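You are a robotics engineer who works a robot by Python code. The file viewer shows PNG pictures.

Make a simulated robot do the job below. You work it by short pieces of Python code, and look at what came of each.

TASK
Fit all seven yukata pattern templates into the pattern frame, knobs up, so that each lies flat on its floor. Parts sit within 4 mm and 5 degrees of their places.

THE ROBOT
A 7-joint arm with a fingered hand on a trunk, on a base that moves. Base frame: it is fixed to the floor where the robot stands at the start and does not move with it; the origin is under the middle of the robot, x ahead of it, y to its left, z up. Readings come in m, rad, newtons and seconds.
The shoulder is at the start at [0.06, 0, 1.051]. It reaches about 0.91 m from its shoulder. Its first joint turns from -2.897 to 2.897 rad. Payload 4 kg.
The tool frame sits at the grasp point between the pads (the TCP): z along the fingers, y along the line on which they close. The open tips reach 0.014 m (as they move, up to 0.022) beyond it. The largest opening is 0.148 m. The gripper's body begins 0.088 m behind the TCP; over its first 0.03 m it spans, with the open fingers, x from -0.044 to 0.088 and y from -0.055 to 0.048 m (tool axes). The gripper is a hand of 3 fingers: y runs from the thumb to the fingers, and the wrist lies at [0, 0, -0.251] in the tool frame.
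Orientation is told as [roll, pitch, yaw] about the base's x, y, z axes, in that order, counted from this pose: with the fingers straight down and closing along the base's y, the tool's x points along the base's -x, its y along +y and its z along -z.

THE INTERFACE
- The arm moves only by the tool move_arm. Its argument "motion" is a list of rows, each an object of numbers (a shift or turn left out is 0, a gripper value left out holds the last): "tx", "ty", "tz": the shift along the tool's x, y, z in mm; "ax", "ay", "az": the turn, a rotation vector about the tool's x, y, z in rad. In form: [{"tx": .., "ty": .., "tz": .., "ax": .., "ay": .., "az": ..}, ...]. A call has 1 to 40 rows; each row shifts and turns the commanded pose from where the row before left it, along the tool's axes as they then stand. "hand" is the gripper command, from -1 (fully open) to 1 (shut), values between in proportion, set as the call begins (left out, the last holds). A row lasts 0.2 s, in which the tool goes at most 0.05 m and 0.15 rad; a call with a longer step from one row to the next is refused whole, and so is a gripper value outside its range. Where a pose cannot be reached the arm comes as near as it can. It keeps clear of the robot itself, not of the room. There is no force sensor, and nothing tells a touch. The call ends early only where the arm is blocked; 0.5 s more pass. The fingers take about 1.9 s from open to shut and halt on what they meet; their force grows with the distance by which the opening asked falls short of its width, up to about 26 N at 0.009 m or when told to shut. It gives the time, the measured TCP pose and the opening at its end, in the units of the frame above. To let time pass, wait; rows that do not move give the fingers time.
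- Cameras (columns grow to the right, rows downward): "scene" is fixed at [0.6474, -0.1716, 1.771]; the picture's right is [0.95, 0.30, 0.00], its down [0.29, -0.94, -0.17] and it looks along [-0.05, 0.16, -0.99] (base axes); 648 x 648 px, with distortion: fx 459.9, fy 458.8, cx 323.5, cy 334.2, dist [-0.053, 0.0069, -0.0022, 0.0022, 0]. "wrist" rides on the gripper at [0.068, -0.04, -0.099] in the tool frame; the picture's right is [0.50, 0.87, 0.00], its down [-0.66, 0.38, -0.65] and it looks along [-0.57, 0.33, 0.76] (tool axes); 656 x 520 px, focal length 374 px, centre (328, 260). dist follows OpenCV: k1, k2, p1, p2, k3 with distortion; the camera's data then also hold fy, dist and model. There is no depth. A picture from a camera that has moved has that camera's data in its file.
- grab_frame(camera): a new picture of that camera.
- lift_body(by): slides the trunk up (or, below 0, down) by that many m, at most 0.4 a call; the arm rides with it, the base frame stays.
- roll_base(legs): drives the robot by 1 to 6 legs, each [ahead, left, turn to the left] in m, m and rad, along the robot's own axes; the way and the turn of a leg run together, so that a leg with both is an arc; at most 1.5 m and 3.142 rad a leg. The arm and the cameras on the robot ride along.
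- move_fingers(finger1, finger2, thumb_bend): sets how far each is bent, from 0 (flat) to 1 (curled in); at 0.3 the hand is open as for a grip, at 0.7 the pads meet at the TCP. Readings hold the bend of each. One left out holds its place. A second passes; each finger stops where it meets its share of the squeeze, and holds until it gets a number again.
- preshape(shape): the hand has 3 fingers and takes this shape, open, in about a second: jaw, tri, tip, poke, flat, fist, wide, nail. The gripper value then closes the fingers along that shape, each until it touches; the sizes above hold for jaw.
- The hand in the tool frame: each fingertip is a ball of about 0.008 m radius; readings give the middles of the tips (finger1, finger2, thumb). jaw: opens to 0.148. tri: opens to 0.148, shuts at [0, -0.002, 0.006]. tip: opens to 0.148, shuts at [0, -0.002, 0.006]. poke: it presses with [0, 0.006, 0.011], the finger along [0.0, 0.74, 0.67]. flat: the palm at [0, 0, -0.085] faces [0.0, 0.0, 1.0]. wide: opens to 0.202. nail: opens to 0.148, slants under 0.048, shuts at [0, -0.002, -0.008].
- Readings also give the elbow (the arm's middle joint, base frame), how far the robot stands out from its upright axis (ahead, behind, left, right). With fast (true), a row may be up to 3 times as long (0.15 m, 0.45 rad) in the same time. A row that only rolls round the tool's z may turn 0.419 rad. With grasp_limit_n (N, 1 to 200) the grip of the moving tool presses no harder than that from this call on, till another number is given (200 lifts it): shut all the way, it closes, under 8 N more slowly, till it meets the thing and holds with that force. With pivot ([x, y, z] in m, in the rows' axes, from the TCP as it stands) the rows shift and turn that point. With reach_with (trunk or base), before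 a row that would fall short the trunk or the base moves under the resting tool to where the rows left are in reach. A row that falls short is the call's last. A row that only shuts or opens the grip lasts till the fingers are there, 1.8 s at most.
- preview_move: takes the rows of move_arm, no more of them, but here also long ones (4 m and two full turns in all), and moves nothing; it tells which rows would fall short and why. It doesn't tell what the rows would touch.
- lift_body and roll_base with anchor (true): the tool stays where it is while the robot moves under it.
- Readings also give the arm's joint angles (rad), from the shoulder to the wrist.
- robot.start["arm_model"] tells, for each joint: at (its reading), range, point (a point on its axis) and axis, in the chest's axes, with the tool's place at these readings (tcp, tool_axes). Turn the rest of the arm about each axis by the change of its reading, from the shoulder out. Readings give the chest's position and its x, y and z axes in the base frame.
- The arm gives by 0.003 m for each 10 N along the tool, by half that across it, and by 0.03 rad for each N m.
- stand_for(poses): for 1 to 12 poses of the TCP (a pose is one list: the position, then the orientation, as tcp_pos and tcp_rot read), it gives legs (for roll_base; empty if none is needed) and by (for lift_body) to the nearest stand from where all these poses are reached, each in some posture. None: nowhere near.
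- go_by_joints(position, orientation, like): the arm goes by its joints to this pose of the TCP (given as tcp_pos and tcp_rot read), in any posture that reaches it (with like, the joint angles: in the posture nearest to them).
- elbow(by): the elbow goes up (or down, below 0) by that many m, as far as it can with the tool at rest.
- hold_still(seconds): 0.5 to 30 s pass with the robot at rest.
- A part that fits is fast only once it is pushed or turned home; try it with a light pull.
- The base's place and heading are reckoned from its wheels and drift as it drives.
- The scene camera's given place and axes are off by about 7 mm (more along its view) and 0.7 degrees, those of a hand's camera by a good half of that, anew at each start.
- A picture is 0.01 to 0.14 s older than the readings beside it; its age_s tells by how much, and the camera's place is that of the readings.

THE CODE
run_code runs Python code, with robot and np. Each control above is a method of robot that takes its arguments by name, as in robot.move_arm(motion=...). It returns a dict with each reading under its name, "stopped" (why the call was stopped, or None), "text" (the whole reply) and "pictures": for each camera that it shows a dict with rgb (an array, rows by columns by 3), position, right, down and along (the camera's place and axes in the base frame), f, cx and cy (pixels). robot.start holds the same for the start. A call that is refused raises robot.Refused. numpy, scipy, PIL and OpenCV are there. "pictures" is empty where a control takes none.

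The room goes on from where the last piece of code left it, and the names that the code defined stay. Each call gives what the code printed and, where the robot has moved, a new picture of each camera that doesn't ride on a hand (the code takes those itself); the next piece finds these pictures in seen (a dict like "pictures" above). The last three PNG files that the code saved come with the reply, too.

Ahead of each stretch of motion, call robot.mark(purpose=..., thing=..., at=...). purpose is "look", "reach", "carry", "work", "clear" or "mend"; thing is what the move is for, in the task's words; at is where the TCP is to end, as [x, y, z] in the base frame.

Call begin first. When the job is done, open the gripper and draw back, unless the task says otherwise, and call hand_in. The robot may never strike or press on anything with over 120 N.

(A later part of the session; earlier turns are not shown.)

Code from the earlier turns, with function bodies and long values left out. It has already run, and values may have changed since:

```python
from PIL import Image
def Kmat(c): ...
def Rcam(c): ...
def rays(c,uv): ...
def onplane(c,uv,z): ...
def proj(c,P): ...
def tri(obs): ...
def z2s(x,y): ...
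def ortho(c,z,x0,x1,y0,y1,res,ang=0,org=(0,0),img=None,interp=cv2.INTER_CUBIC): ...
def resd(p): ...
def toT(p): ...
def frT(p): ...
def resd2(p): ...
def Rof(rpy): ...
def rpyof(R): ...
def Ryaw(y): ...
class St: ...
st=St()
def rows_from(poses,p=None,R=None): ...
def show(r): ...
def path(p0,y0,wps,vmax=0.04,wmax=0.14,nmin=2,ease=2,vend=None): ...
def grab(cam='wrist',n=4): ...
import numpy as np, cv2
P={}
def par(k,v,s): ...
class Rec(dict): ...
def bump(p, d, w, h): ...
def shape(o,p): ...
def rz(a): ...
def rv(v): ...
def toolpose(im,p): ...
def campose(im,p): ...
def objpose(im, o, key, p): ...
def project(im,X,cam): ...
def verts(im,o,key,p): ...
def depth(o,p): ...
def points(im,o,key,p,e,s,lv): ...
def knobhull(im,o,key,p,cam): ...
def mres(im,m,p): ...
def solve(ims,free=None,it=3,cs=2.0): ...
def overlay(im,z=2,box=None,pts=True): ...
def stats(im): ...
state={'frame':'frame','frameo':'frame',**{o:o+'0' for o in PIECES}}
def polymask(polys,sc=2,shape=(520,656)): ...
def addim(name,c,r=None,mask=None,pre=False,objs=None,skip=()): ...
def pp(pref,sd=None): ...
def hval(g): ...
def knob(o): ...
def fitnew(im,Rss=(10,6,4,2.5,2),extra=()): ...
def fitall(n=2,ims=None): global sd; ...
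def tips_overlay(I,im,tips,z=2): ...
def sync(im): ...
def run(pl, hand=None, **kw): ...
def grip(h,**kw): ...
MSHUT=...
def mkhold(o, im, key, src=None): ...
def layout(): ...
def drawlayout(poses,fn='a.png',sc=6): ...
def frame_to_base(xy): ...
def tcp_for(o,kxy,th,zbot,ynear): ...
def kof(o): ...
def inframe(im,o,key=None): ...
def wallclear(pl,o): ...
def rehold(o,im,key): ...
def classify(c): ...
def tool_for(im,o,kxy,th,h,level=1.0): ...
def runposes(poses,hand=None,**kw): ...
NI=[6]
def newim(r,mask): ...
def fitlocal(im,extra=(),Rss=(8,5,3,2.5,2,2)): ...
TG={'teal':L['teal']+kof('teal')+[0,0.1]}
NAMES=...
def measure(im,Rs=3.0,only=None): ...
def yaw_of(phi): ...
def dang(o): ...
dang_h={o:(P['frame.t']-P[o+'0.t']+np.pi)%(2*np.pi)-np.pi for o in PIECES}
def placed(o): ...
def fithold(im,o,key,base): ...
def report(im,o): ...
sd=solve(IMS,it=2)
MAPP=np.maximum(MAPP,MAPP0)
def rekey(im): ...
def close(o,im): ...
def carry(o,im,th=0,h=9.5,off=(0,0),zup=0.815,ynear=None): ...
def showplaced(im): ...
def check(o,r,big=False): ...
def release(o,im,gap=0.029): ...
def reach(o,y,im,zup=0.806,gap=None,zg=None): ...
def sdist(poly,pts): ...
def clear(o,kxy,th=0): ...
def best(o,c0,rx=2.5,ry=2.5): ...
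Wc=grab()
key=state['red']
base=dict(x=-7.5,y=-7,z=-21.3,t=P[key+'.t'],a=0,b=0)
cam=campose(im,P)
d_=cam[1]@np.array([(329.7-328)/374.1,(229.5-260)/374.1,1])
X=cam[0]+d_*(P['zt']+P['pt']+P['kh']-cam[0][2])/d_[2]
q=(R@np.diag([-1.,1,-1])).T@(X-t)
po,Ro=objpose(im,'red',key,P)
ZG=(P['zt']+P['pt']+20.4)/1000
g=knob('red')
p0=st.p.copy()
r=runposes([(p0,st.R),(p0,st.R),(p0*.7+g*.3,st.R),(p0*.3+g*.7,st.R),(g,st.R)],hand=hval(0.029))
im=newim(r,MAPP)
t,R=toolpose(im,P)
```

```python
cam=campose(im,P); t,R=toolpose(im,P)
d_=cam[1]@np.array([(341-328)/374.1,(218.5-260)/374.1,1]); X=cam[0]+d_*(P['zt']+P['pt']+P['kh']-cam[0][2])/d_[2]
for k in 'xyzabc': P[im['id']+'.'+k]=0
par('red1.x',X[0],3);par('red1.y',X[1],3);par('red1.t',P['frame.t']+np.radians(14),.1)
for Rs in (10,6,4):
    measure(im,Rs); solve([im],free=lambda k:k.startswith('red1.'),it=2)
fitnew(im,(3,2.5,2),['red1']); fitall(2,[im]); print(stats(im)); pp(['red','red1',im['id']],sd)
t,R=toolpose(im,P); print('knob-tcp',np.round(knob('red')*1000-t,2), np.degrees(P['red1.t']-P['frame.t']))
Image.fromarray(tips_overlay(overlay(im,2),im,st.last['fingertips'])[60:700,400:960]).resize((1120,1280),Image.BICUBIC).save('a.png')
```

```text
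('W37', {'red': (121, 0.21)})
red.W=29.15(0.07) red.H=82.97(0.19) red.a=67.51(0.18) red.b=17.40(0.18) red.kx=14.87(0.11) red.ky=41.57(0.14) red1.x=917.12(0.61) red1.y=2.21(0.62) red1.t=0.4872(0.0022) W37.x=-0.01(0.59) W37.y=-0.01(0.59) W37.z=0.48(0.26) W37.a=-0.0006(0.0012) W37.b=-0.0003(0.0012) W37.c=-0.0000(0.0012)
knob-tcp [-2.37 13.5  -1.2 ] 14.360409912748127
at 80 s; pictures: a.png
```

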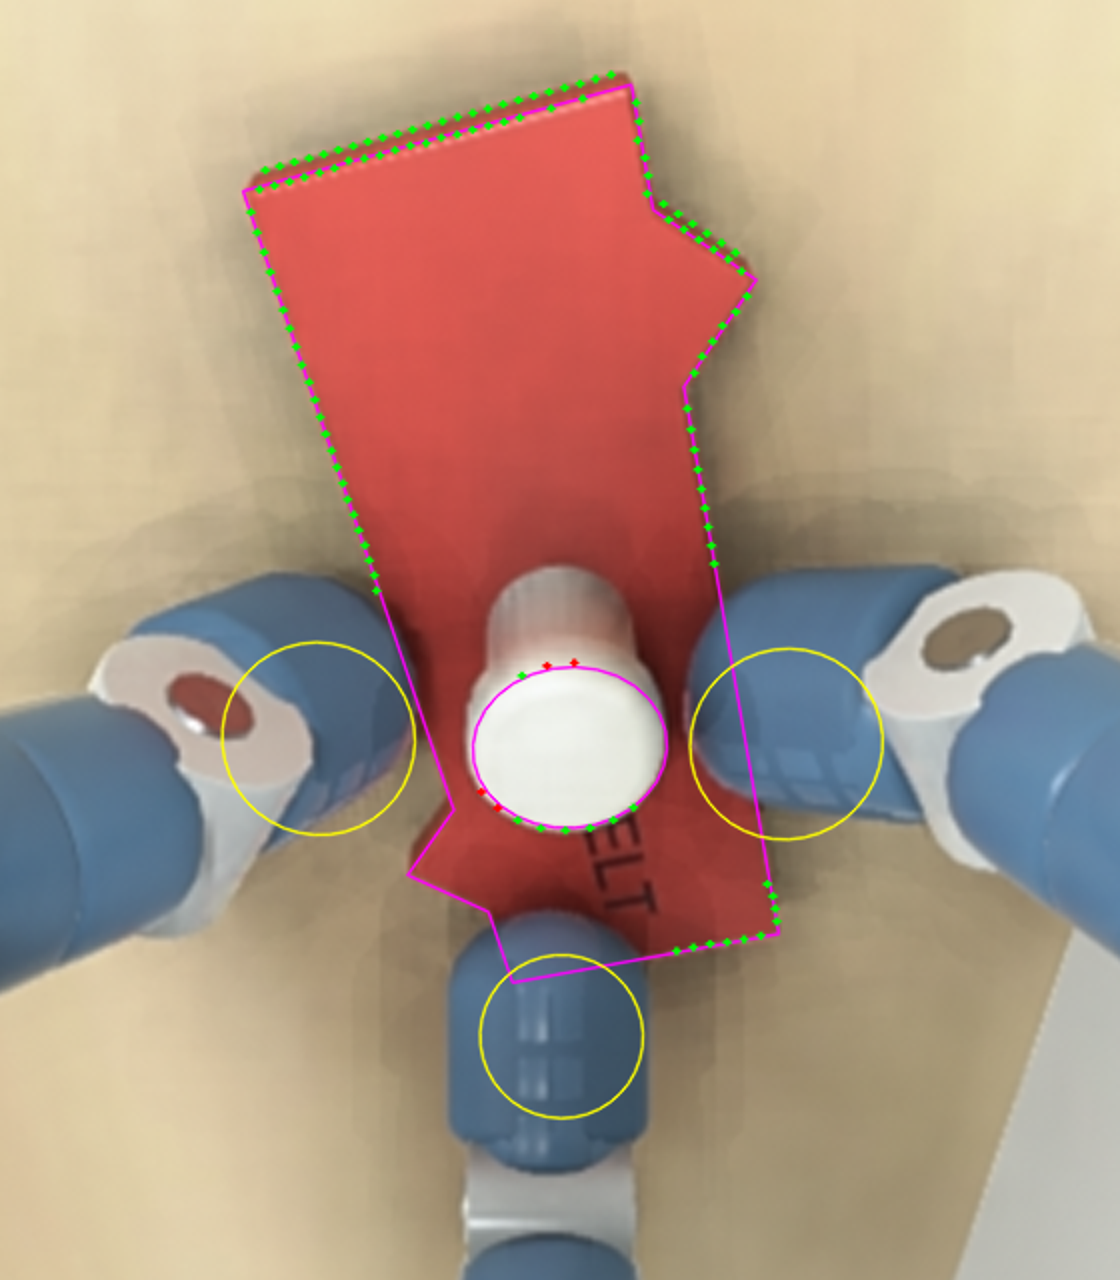

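```python
sync(im)
ZG=(P['zt']+P['pt']+23.2)/1000
g=knob('red'); g[2]=ZG; p0=st.p.copy(); pu=p0.copy(); pu[2]=ZG+0.001
robot.mark(purpose='mend',thing=NAMES['red'],at=[float(x) for x in g])
r=runposes([(pu,st.R),(pu*.9+g*.1,st.R),(pu*.55+g*.45,st.R),(pu*.2+g*.8,st.R),(g,st.R)])
im=newim(r,MAPP); par('red2.x',P['red1.x'],3);par('red2.y',P['red1.y'],3);par('red2.t',P['red1.t'],.1); state['red']=im['objs']['red']='red2'
fitnew(im,(10,6,4,2.5,2),['red2']); fitall(1,[im]); print(stats(im),r['fingertips']); pp(['red1','red2'])
t,R=toolpose(im,P); print('knob-tcp',np.round(knob('red')*1000-t,2))
Image.fromarray(overlay(im,2)).save('a.png')
```

```text
{'stopped': None, 'clock': 81.8, 'tcp_pos': [0.9166, 0.0017, 0.7605], 'tcp_rot': [0.006, -0.003, -1.843], 'finger_gap': 0.0292, 'joint angles': [0.08, 1.23, 0.007, 0.822, -0.01, 1.086, 0.436], 'elbow': [0.6154, -0.0477, 1.1304], 'chest position': [0.2317, -0.1119, 1.0505]}
  cmd [0.9171 0.0022 0.7622] err mm [-0.5 -0.5 -1.7] rot err [0.0003 0.0029 0.0011]
('W38', {'frameo': (1, 0.14), 'red': (104, 0.12)}) [[0.0188, 0.0116, 0.0066], [-0.0202, 0.0113, 0.0059], [0.0002, -0.0229, 0.006]]
red1.x=916.97 red1.y=2.27 red1.t=0.4874 red2.x=917.03 red2.y=2.40 red2.t=0.4848
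knob-tcp [ 0.47  0.74 -2.92]
at 82 s; pictures: scene, a.png
```

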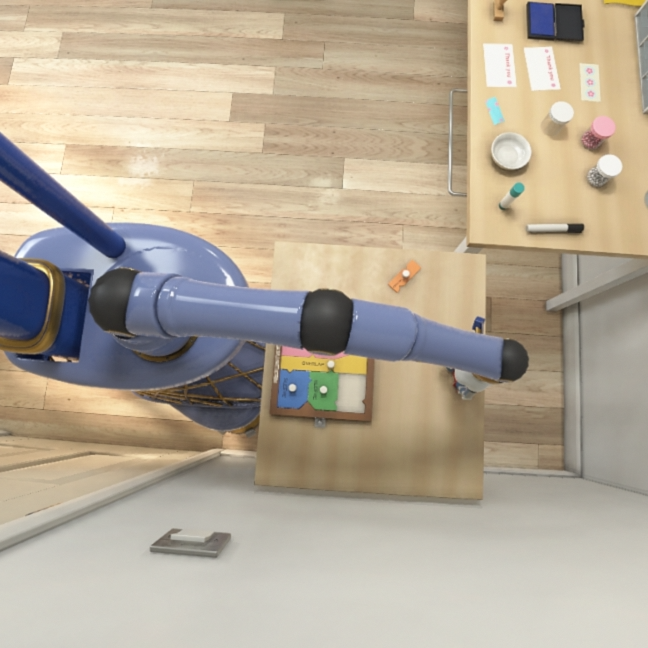

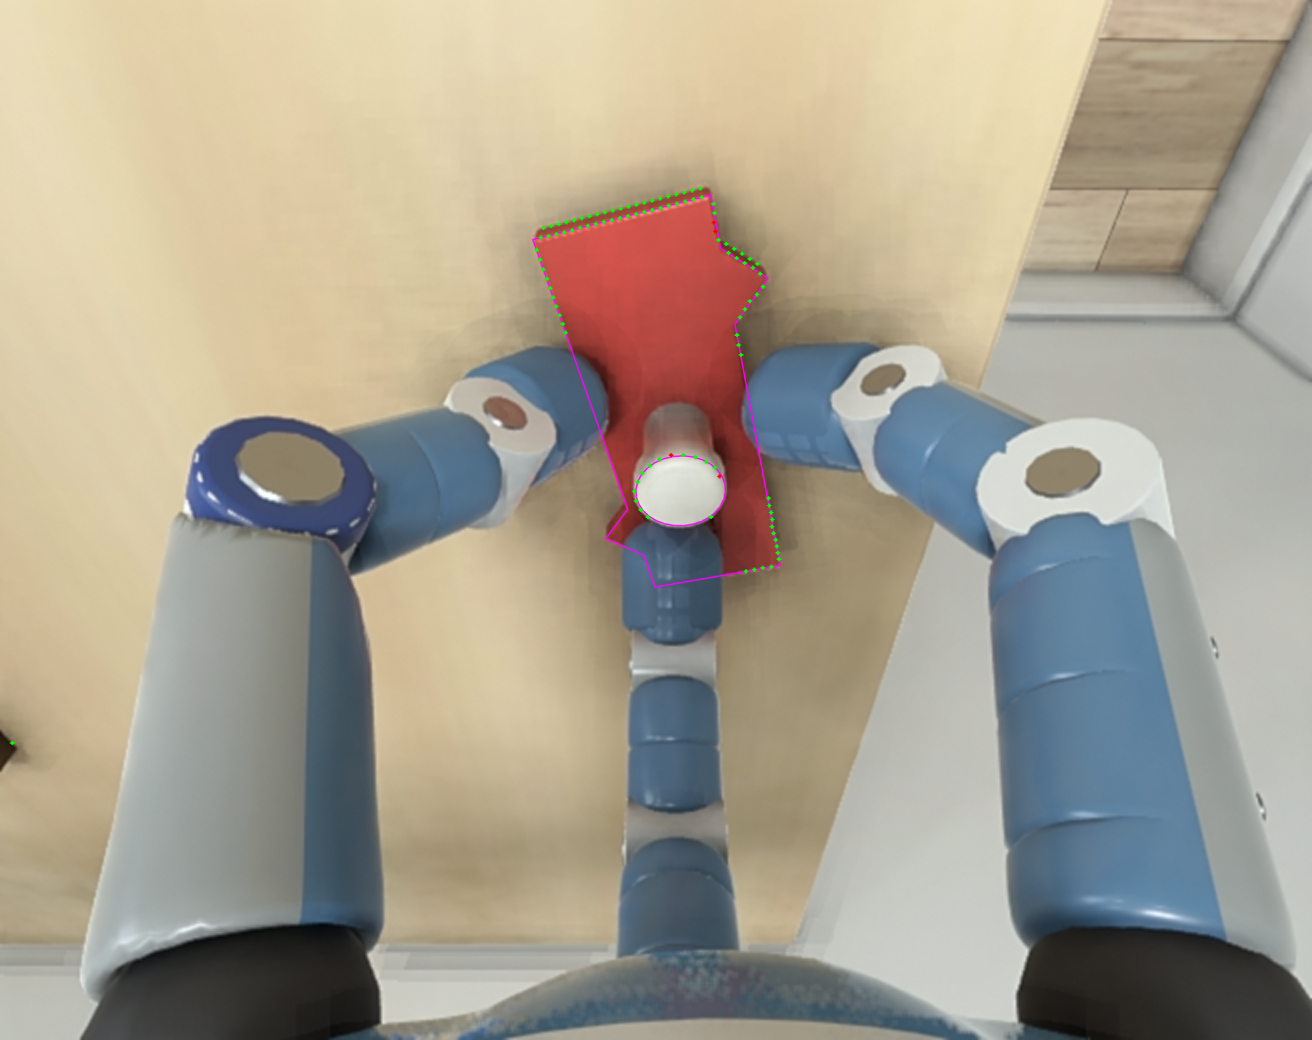

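```python
def close2(o,im,gap=0.004):
    r=grip(hval(gap),grasp_limit_n=14); print(r['bend'])
    i2=newim(r,MSHUT); key='%s%dH'%(o,NI[0]); mkhold(o,i2,key)
    base={k:P[key+'.'+k] for k in 'xyztab'}; base['x']=.2; base['y']=0; base['z']=-20.5
    i2['skip']=(o,); fitnew(i2,(4,2.5,2)); i2['skip']=()
    fithold(i2,o,key,base); print(stats(i2)); pp([key,i2['id']])
    po,Ro=objpose(i2,o,key,P); print('lifted by',po[2]-P['zt']-P['pt'],'tilt',Ro[:2,2])
    Image.fromarray(overlay(i2,2)).save('b.png')
    return i2
im=close2('red',im)
```

```text
{'stopped': None, 'clock': 83.3, 'tcp_pos': [0.9167, 0.0019, 0.7601], 'tcp_rot': [0.006, -0.003, -1.843], 'finger_gap': 0.0119, 'joint angles': [0.08, 1.23, 0.007, 0.82, -0.01, 1.086, 0.436], 'elbow': [0.6154, -0.0477, 1.1304], 'chest position': [0.2317, -0.1118, 1.0505]}
  tips [[0.0103, 0.0061, 0.0047], [-0.0094, 0.0056, 0.0052], [-0.0001, -0.0119, 0.0037]]
[0.69, 0.69, 0.67]
('W39', {'red': (97, 0.1)})
W39.x=0.00 W39.y=0.00 W39.z=0.00 W39.a=0.0000 W39.b=0.0000 W39.c=0.0000 red39H.x=0.02 red39H.y=-0.82 red39H.z=-20.39 red39H.t=2.3314 red39H.a=-0.0126 red39H.b=-0.0024
lifted by 0.84234665472062 tilt [0.00809814 0.00310253]
at 83 s; pictures: scene, b.png
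```

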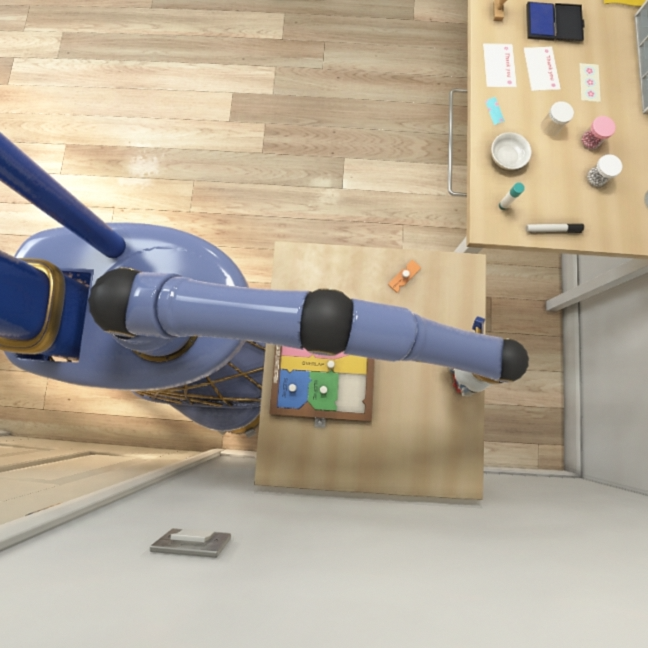

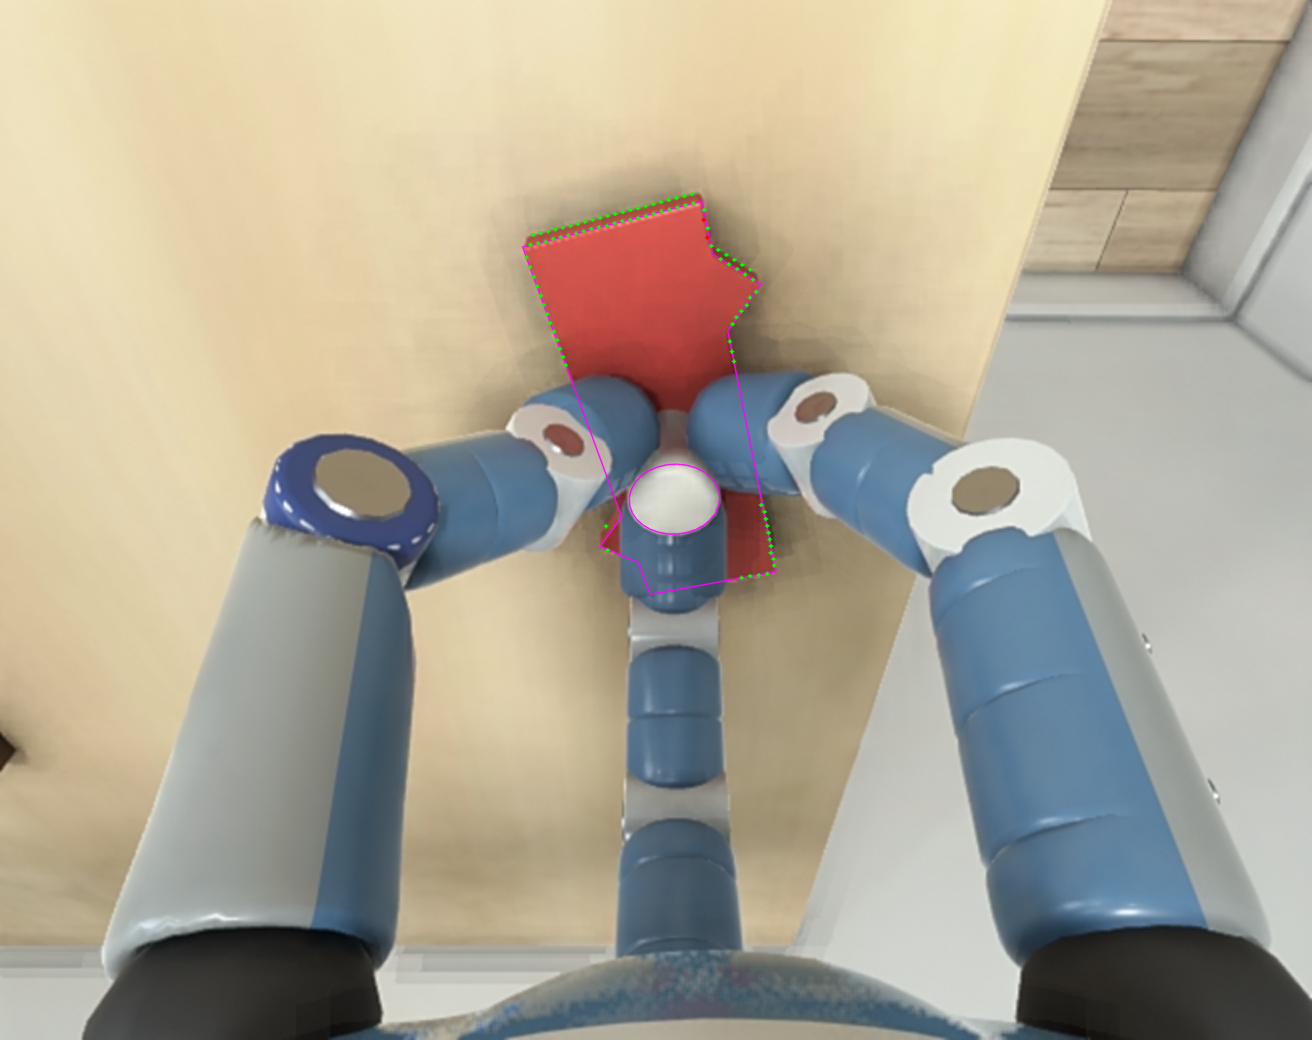

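```python
L,gx,gy=layout()
print(np.round(placed('green'),2))
e,c=best('red',L['red']+kof('red')+[-0.5,0.5],rx=1.0); print(e,c,e-kof('red'))
TG['red']=e; dang_h['red']=-np.radians(14)
im=carry('red',im,h=9.0)
d,th,tl=inframe(im,'red'); print(clear('red',d[:2],th))
```

```text
[[ 84.2    1.78]
 [131.47   2.08]
 [131.4   12.32]
 [124.25  19.56]
 [131.31  26.89]
 [130.93  85.23]
 [120.32  85.16]
 [113.41  91.9 ]
 [106.59  85.08]
 [ 65.97  84.81]
 [ 66.05  72.36]
 [ 73.2   65.12]
 [ 66.15  57.79]
 [ 66.39  19.35]]
[148.49241968  43.40066819] {'frame': 1.87, 'teal': 79.25, 'pink': 33.88, 'yel': 1.83, 'blue': 61.6, 'green': 1.73} [133.77753593   1.86746307]
18 every row is in reach wall 0.1656489176257388
{'stopped': None, 'clock': 87.3, 'tcp_pos': [0.6858, -0.1177, 0.7785], 'tcp_rot': [-0.006, 0.0, -2.091], 'finger_gap': 0.0121, 'joint angles': [0.248, 0.614, -0.047, 2.079, 0.07, 0.456, 0.412], 'elbow': [0.5146, -0.104, 1.3069], 'chest position': [0.2316, -0.1119, 1.0505]}
  cmd [ 0.6851 -0.1164  0.7767] -2.0947 err mm [ 0.7 -1.3  1.8] rot err [0.003  0.0052 0.0037]
('W40', {'frame': (49, 0.12), 'frameo': (38, 0.09), 'pink': (50, 0.06), 'yel': (172, 0.15), 'blue': (89, 0.14), 'green': (78, 0.16), 'red': (97, 0.13)})
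now [149.11  42.68  12.14] ang 0.0023 tilt [ 0.0144 -0.0245] target [148.49  43.4 ]
W40.x=0.20 W40.y=0.27 W40.z=0.62 W40.a=0.0015 W40.b=0.0004 W40.c=0.0003 red40H.x=-0.06 red40H.y=-1.09 red40H.z=-19.98 red40H.t=2.3303 red40H.a=-0.0217 red40H.b=0.0057
teal [ 96.8  190.32] 0.0017 corner [  1.33 163.8 ]
pink [ 88.24 140.91] 0.0014 corner [  0.6  116.15]
yel [112.13 101.97] 0.0016 corner [ 0.53 86.47]
blue [31.97 45.01] 0.0017 corner [0.25 1.41]
green [99.63 45.5 ] 0.007 corner [66.07  1.85]
{'frame': np.float64(1.1579391479492187), 'teal': np.float64(79.8589389918373), 'pink': np.float64(35.08606840314017), 'yel': np.float64(2.4894940360100595), 'blue': np.float64(62.35906280831364), 'green': np.float64(1.8424120867729266)}
at 87 s; pictures: scene, b.png, w.png
```

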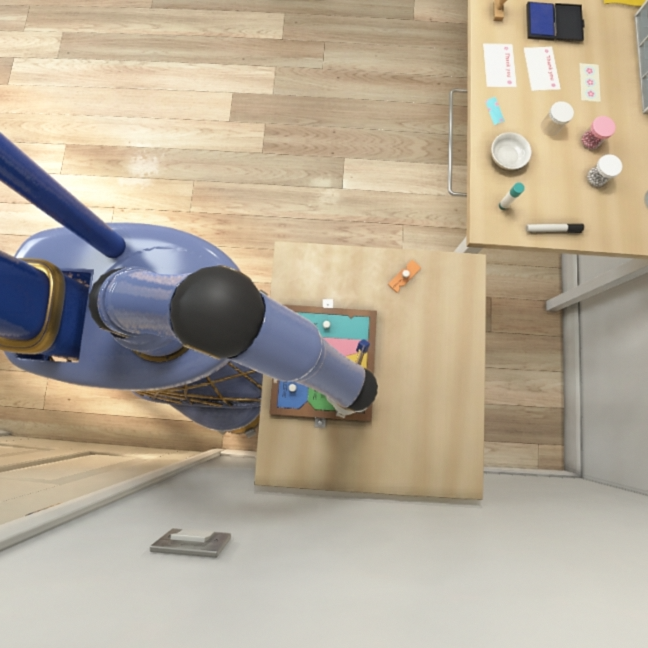

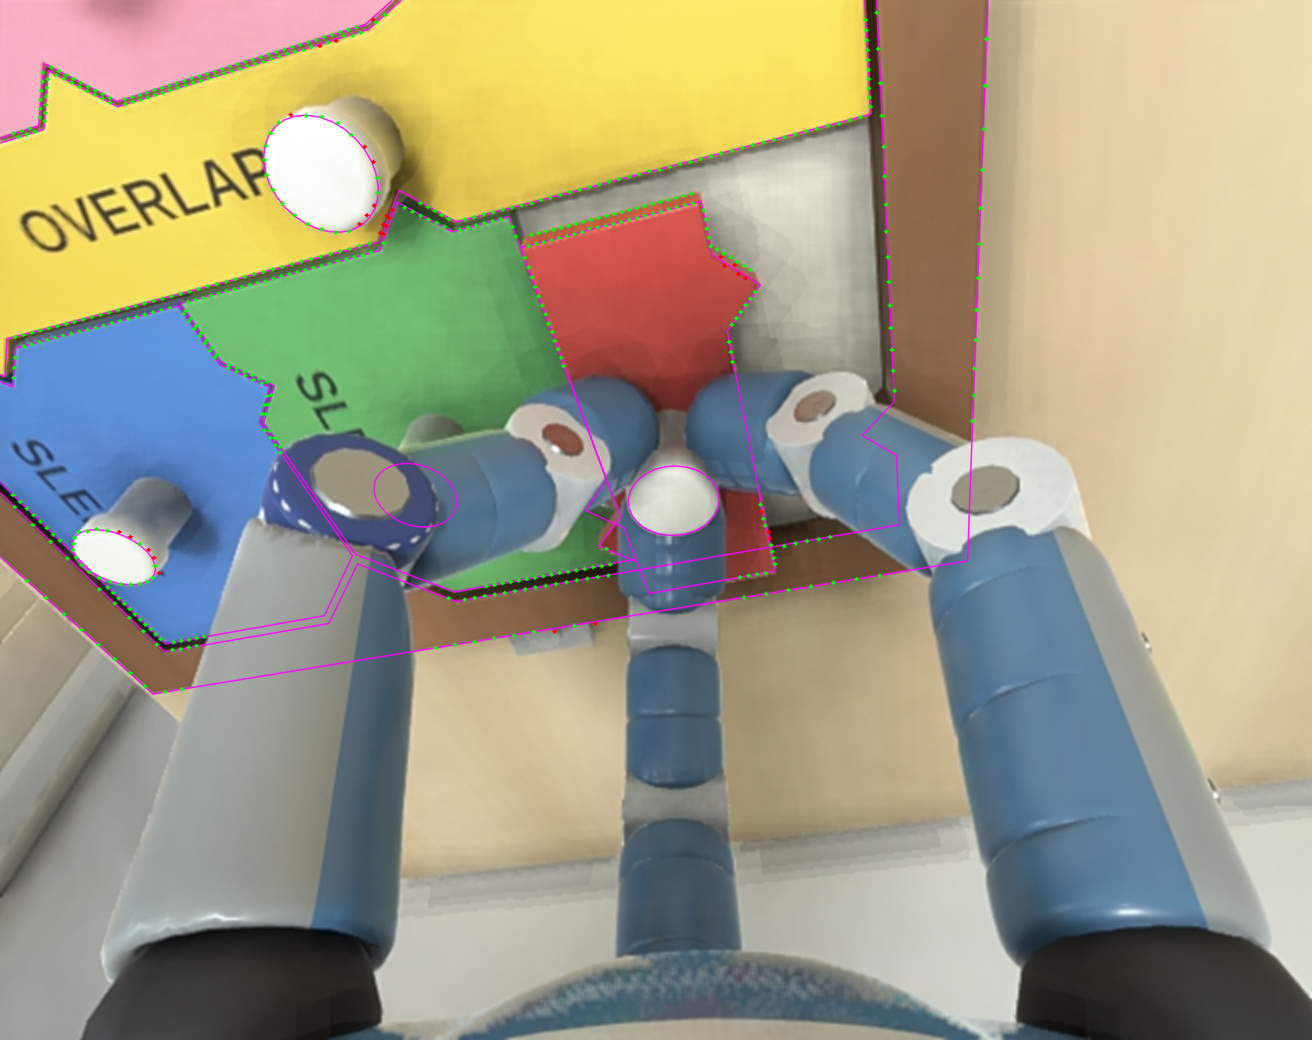

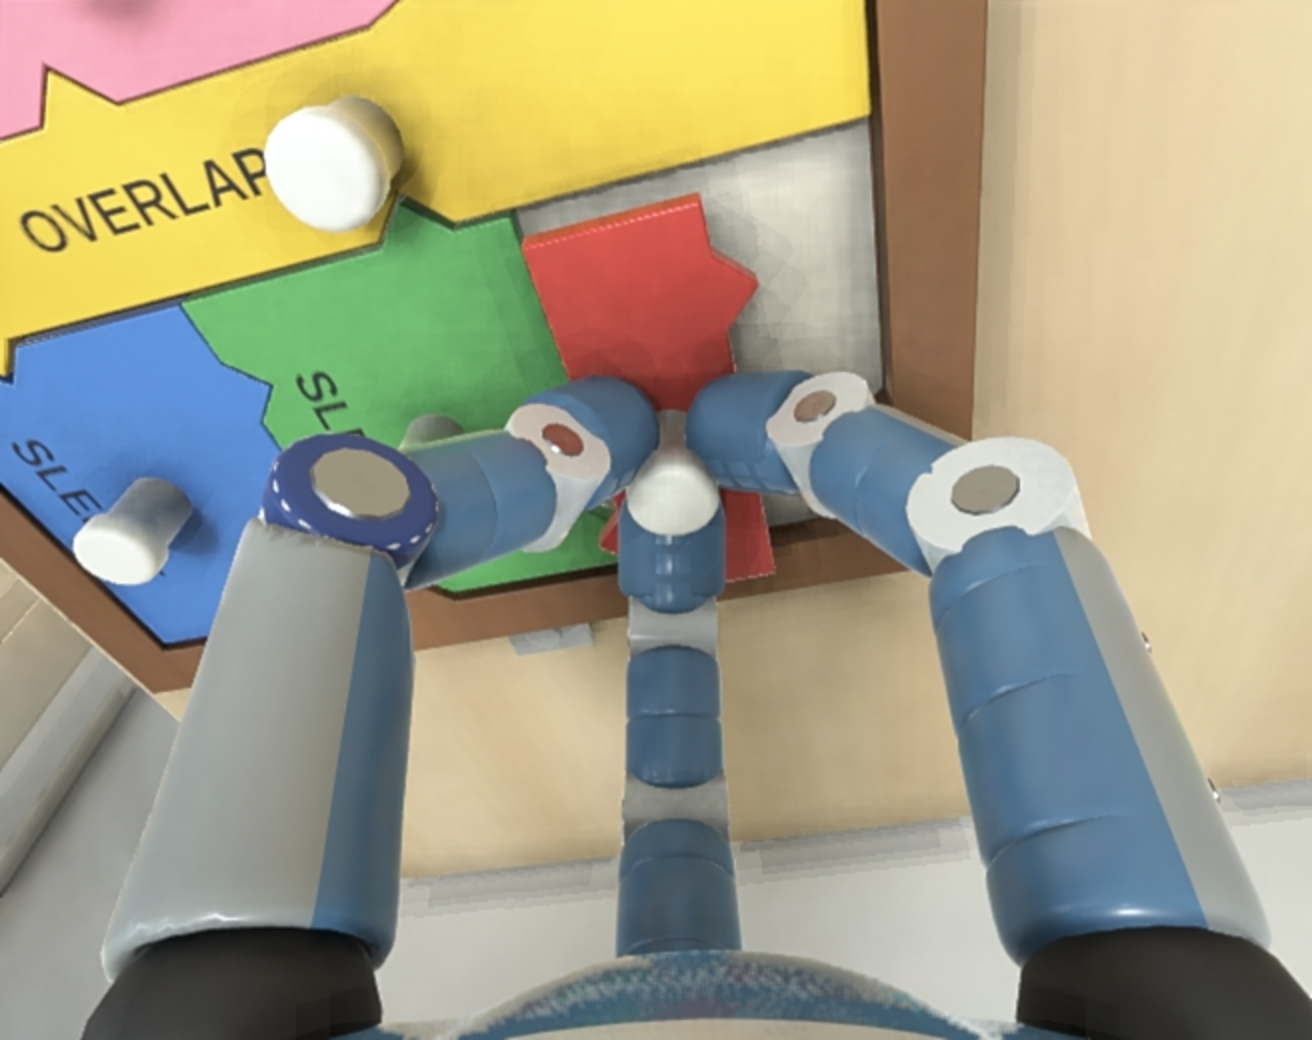

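```python
sync(im)
r=runposes([tool_for(im,'red',xy,0.004,h,level=0.5) for xy,h in(((149.0,43.3),9.5),((148.8,43.5),6.0),((148.6,43.5),3.0),((147.4,43.4),1.3),((146.3,43.3),0.5),((146.3,43.3),0.0))])
im=check('red',r)
d,th,tl=inframe(im,'red'); print(clear('red',d[:2],th))
```

```text
{'stopped': None, 'clock': 88.6, 'tcp_pos': [0.6824, -0.1155, 0.7677], 'tcp_rot': [0.012, -0.001, -2.093], 'finger_gap': 0.0121, 'joint angles': [0.232, 0.635, -0.054, 2.1, 0.066, 0.398, 0.422], 'elbow': [0.5211, -0.0997, 1.2997], 'chest position': [0.2315, -0.1119, 1.0505]}
  cmd [ 0.6831 -0.1171  0.7672] err mm [-0.7  1.6  0.5] rot err [-0.0013 -0.0038 -0.0032]
('W41', {'frame': (53, 0.15), 'frameo': (25, 0.07), 'pink': (48, 0.05), 'yel': (148, 0.14), 'blue': (80, 0.16), 'green': (84, 0.15), 'red': (94, 0.23)})
now [146.27  44.     0.31] ang 0.0007 tilt [0.0206 0.0065] target [148.49  43.4 ]
W41.x=0.20 W41.y=-0.71 W41.z=-0.38 W41.a=0.0015 W41.b=-0.0001 W41.c=0.0007 red41H.x=0.03 red41H.y=-0.89 red41H.z=-19.64 red41H.t=2.3290 red41H.a=-0.0214 red41H.b=-0.0187
teal [ 96.8  190.32] 0.0017 corner [  1.33 163.8 ]
pink [ 88.17 140.91] 0.0026 corner [  0.53 116.15]
yel [112.11 102.  ] 0.0013 corner [ 0.5  86.49]
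blue [31.91 45.02] 0.0023 corner [0.19 1.42]
green [99.54 45.53] 0.0062 corner [65.98  1.88]
{'frame': np.float64(2.503553924560547), 'teal': np.float64(78.52443579968894), 'pink': np.float64(32.97462219329759), 'yel': np.float64(1.1794668128021513), 'blue': np.float64(59.5526070628905), 'green': np.float64(0.41528629063590894)}
at 89 s; pictures: scene, b.png, w.png
```

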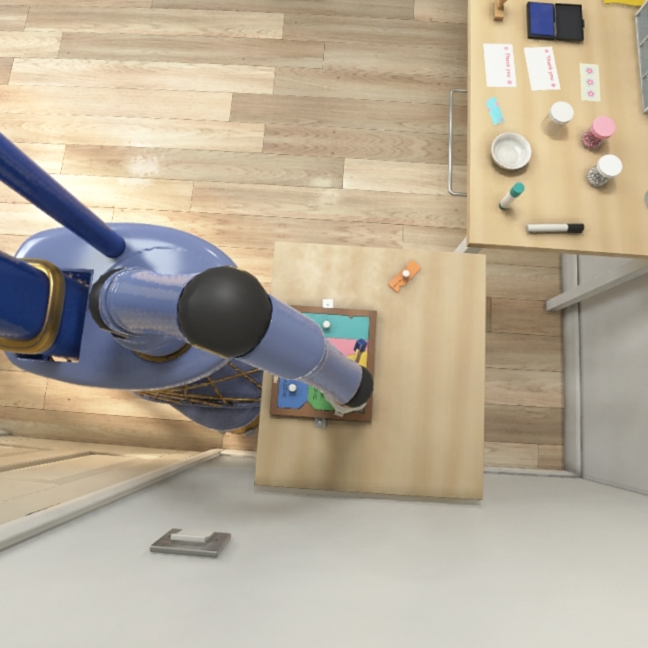

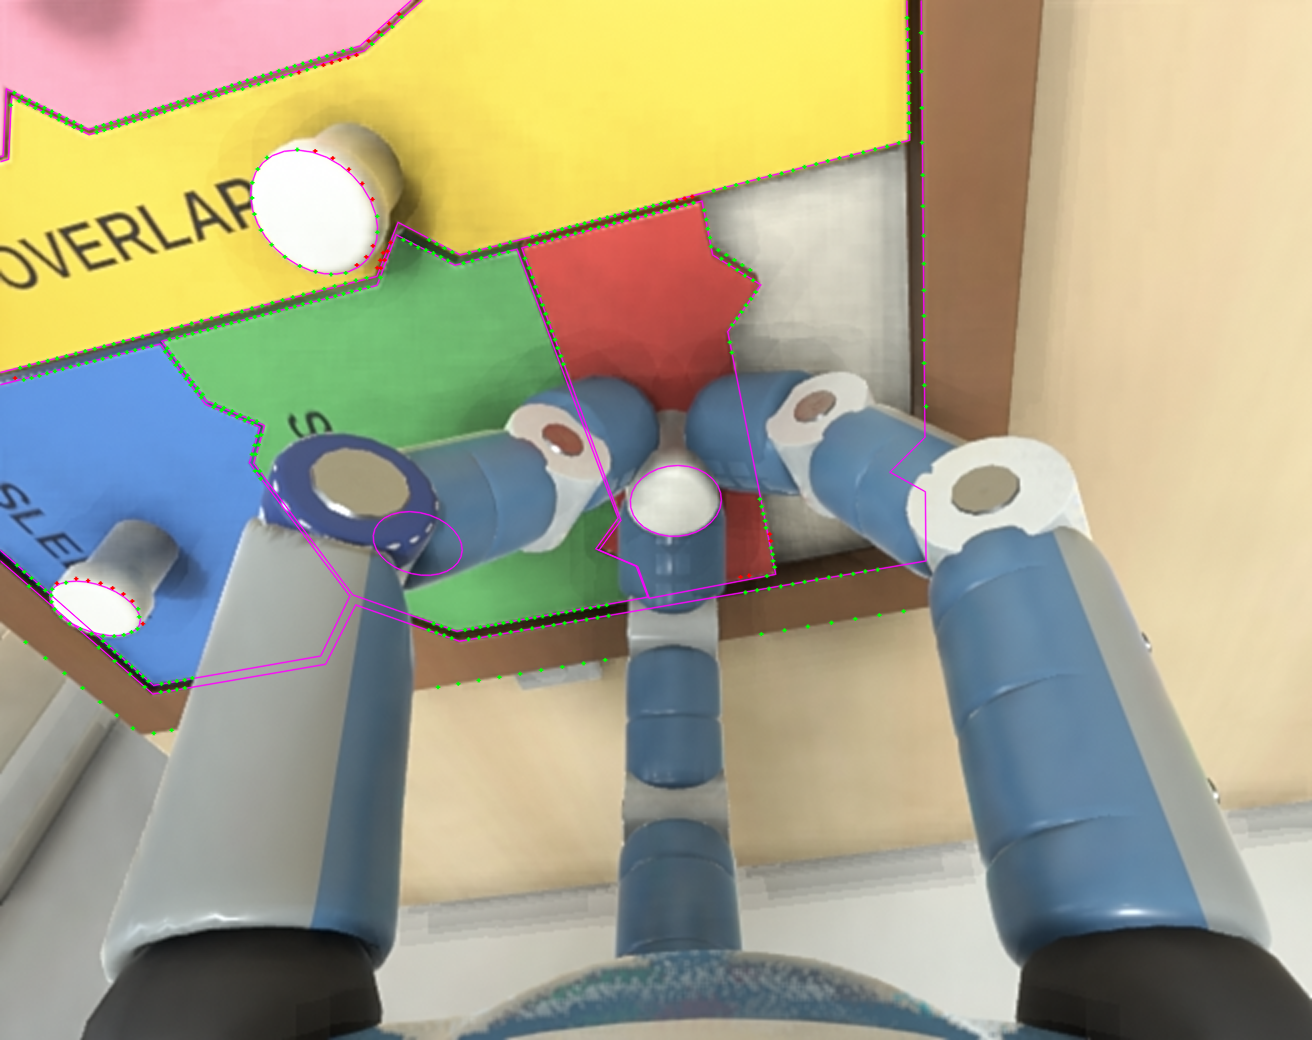

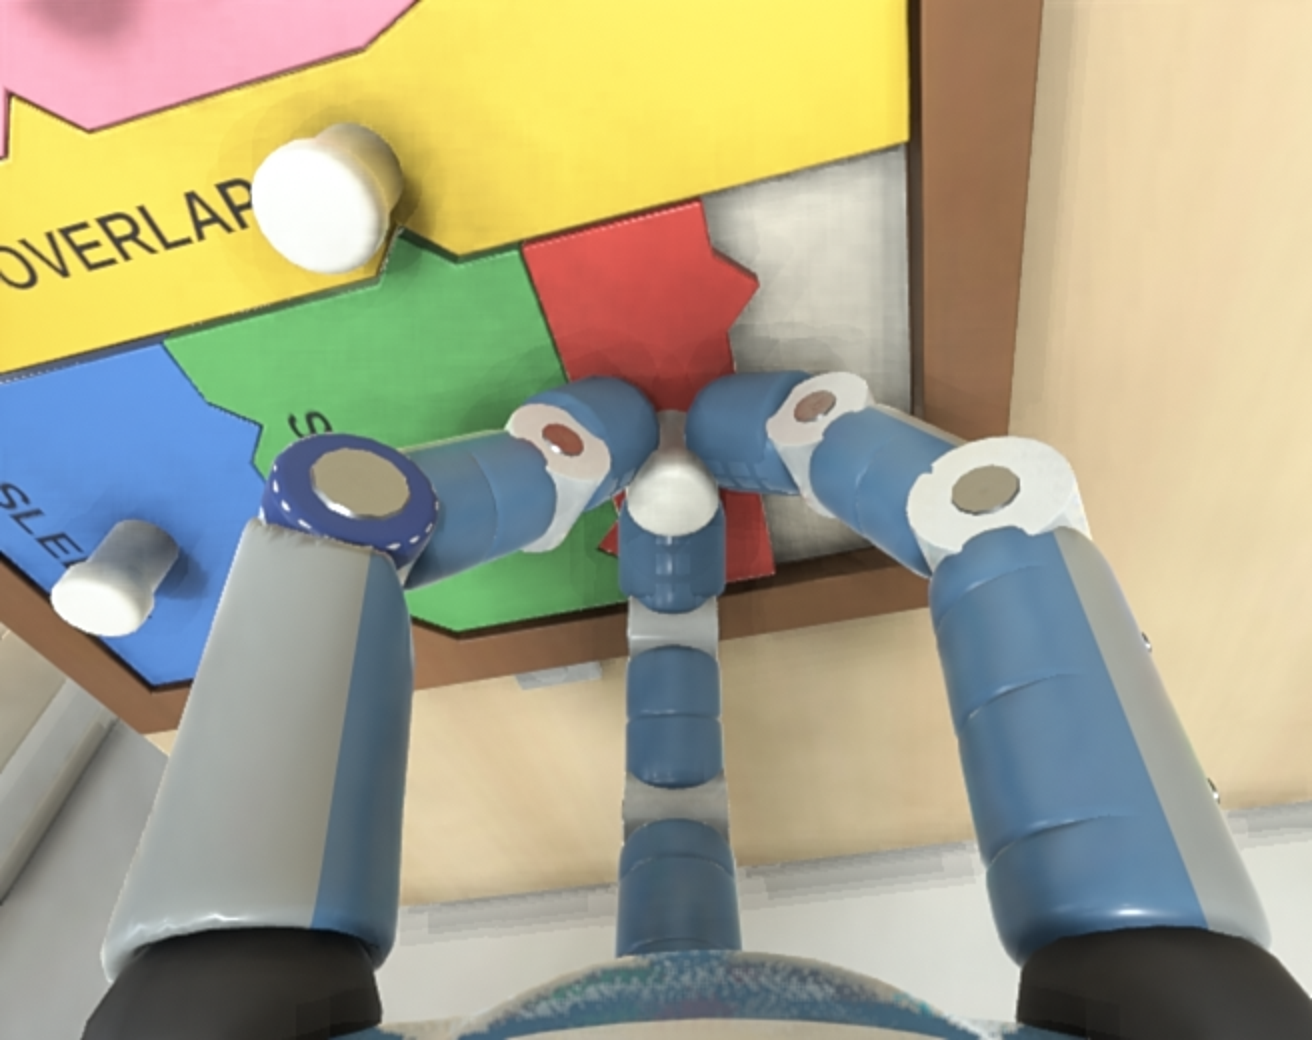

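```python
im=release('red',im,gap=0.027)
L,gx,gy=layout()
e,c=best('or',L['or']+kof('or')+[-0.3,0.5]); print(e,c,e-kof('or'))
```

```text
{'stopped': None, 'clock': 90.7, 'tcp_pos': [0.682, -0.1158, 0.7685], 'tcp_rot': [0.01, -0.001, -2.093], 'finger_gap': 0.0264, 'joint angles': [0.232, 0.632, -0.054, 2.1, 0.065, 0.403, 0.422], 'elbow': [0.5191, -0.0998, 1.3003], 'chest position': [0.2316, -0.1119, 1.0505]}
  cmd [ 0.6827 -0.1162  0.7692] err mm [-0.7  0.4 -0.7] rot err [-0.0003  0.0012 -0.0014]
[[0.0194, 0.011, 0.0056], [-0.0187, 0.0105, 0.0066], [-0.0007, -0.0219, 0.0061]]
('W42', {'frame': (44, 0.14), 'frameo': (21, 0.05), 'pink': (47, 0.04), 'yel': (170, 0.09), 'blue': (53, 0.14), 'green': (88, 0.12), 'red': (80, 0.16)})
teal [ 96.81 190.31] 0.0017 corner [  1.36 163.76]
pink [ 88.29 141.02] 0.0018 corner [  0.67 116.22]
yel [112.23 102.18] 0.0008 corner [ 0.61 86.68]
blue [32.05 45.34] 0.0067 corner [0.34 1.8 ]
green [99.43 45.85] 0.0051 corner [65.91  2.2 ]
red [146.37  44.64] 0.0117 corner [131.68   3.19]
[177.7120729   43.27420236] {'frame': 1.26, 'teal': 78.35, 'pink': 42.89, 'yel': 1.2, 'blue': 91.16, 'green': 32.08, 'red': 1.2} [163.07084646   2.25416135]
at 91 s; pictures: scene, b.png
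```

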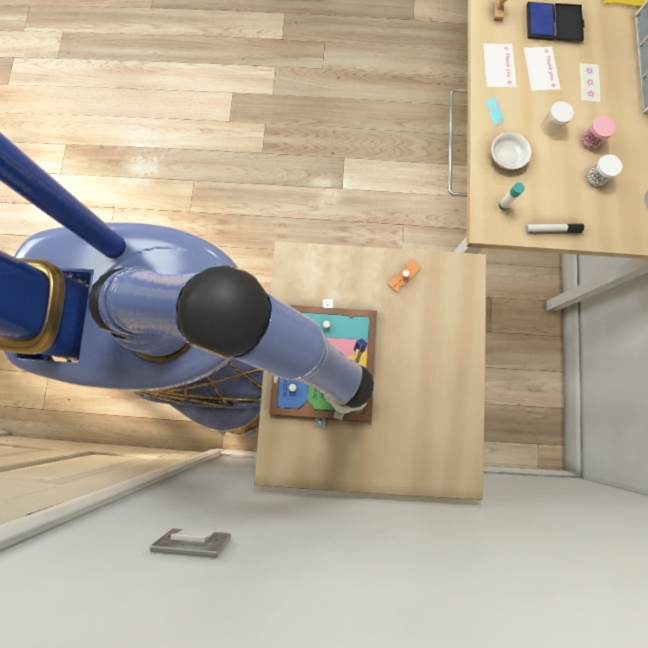

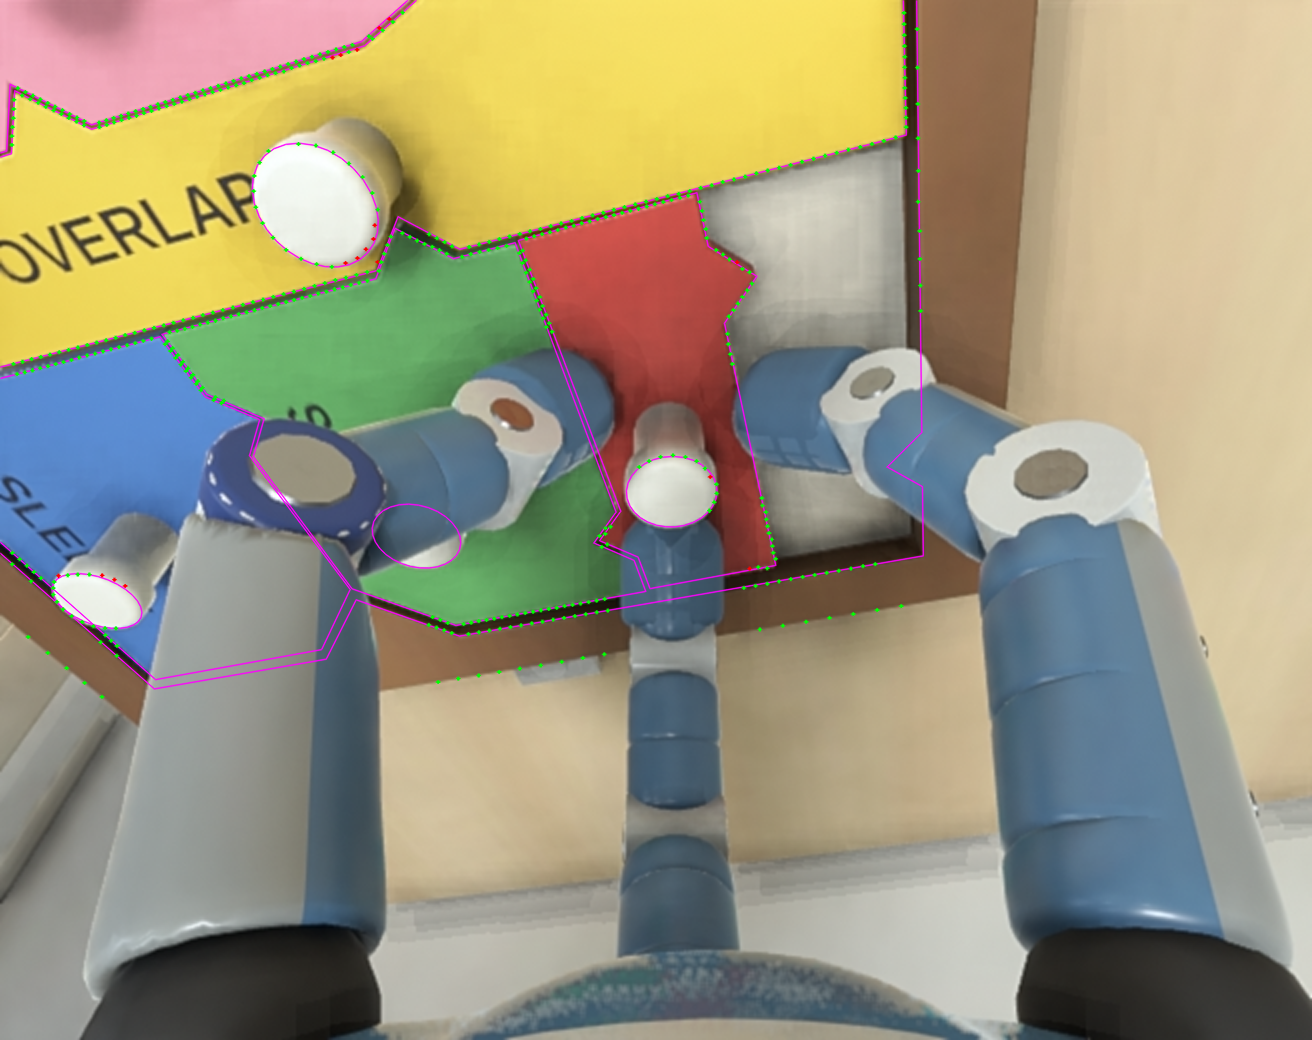

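```python
ZG=(P['zt']+P['pt']+22.3)/1000
im=reach('or',yaw_of(-120)-dang_h['or'],im,gap=0.031)
t,R=toolpose(im,P); dk=knob('or')*1000-t
if np.linalg.norm(dk[:2])<2.2 and -4.2<dk[2]<-1.6 and st.last['stopped'] is None: im=close2('or',im)
```

```text
21 every row is in reach
{'stopped': None, 'clock': 95.3, 'tcp_pos': [0.7387, 0.1845, 0.76], 'tcp_rot': [0.0, 0.006, 0.052], 'finger_gap': 0.0313, 'joint angles': [-0.028, 0.965, 0.447, 1.504, -0.518, 0.796, -0.709], 'elbow': [0.5719, -0.0043, 1.2174], 'chest position': [0.2316, -0.1118, 1.051]}
  cmd [0.7372 0.1833 0.7612] 0.0543 err mm [ 1.5  1.2 -1.2] rot err [-0.0003  0.006  -0.0023]
('W43', {'or': (92, 0.14)})
knob-tcp [-1.05 -0.62 -2.07]
or.W=28.72(0.096) or.H=83.08(0.25) or.a=24.41(0.69) or.b=67.15(0.3) or.kx=14.65(0.089) or.ky=41.19(0.23) or0.x=737.11(0.23) or0.y=183.16(0.27) or0.t=2.6722(0.0019) W43.x=-0.33(0.24) W43.y=-0.79(0.23) W43.z=0.17(0.34) W43.a=-0.0001(0.0012) W43.b=0.0001(0.0012) W43.c=0.0001(0.0011)
{'stopped': None, 'clock': 96.9, 'tcp_pos': [0.7388, 0.1845, 0.76], 'tcp_rot': [0.0, 0.003, 0.05], 'finger_gap': 0.0098, 'joint angles': [-0.028, 0.965, 0.447, 1.504, -0.518, 0.794, -0.709], 'elbow': [0.5719, -0.0043, 1.2174], 'chest position': [0.2316, -0.1118, 1.0509]}
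  tips [[0.0122, 0.0067, 0.0041], [-0.0096, 0.0058, 0.0046], [-0.0003, -0.0109, 0.0047]]
[0.67, 0.68, 0.68]
('W44', {'or': (77, 0.15)})
W44.x=0.00 W44.y=0.00 W44.z=0.00 W44.a=0.0000 W44.b=0.0000 W44.c=0.0000 or44H.x=-0.96 or44H.y=1.56 or44H.z=-20.14 or44H.t=2.6038 or44H.a=-0.0007 or44H.b=-0.0077
lifted by 1.1023836513704772 tilt [-0.0050851 -0.0007837]
at 97 s; pictures: scene, a.png, b.png
```

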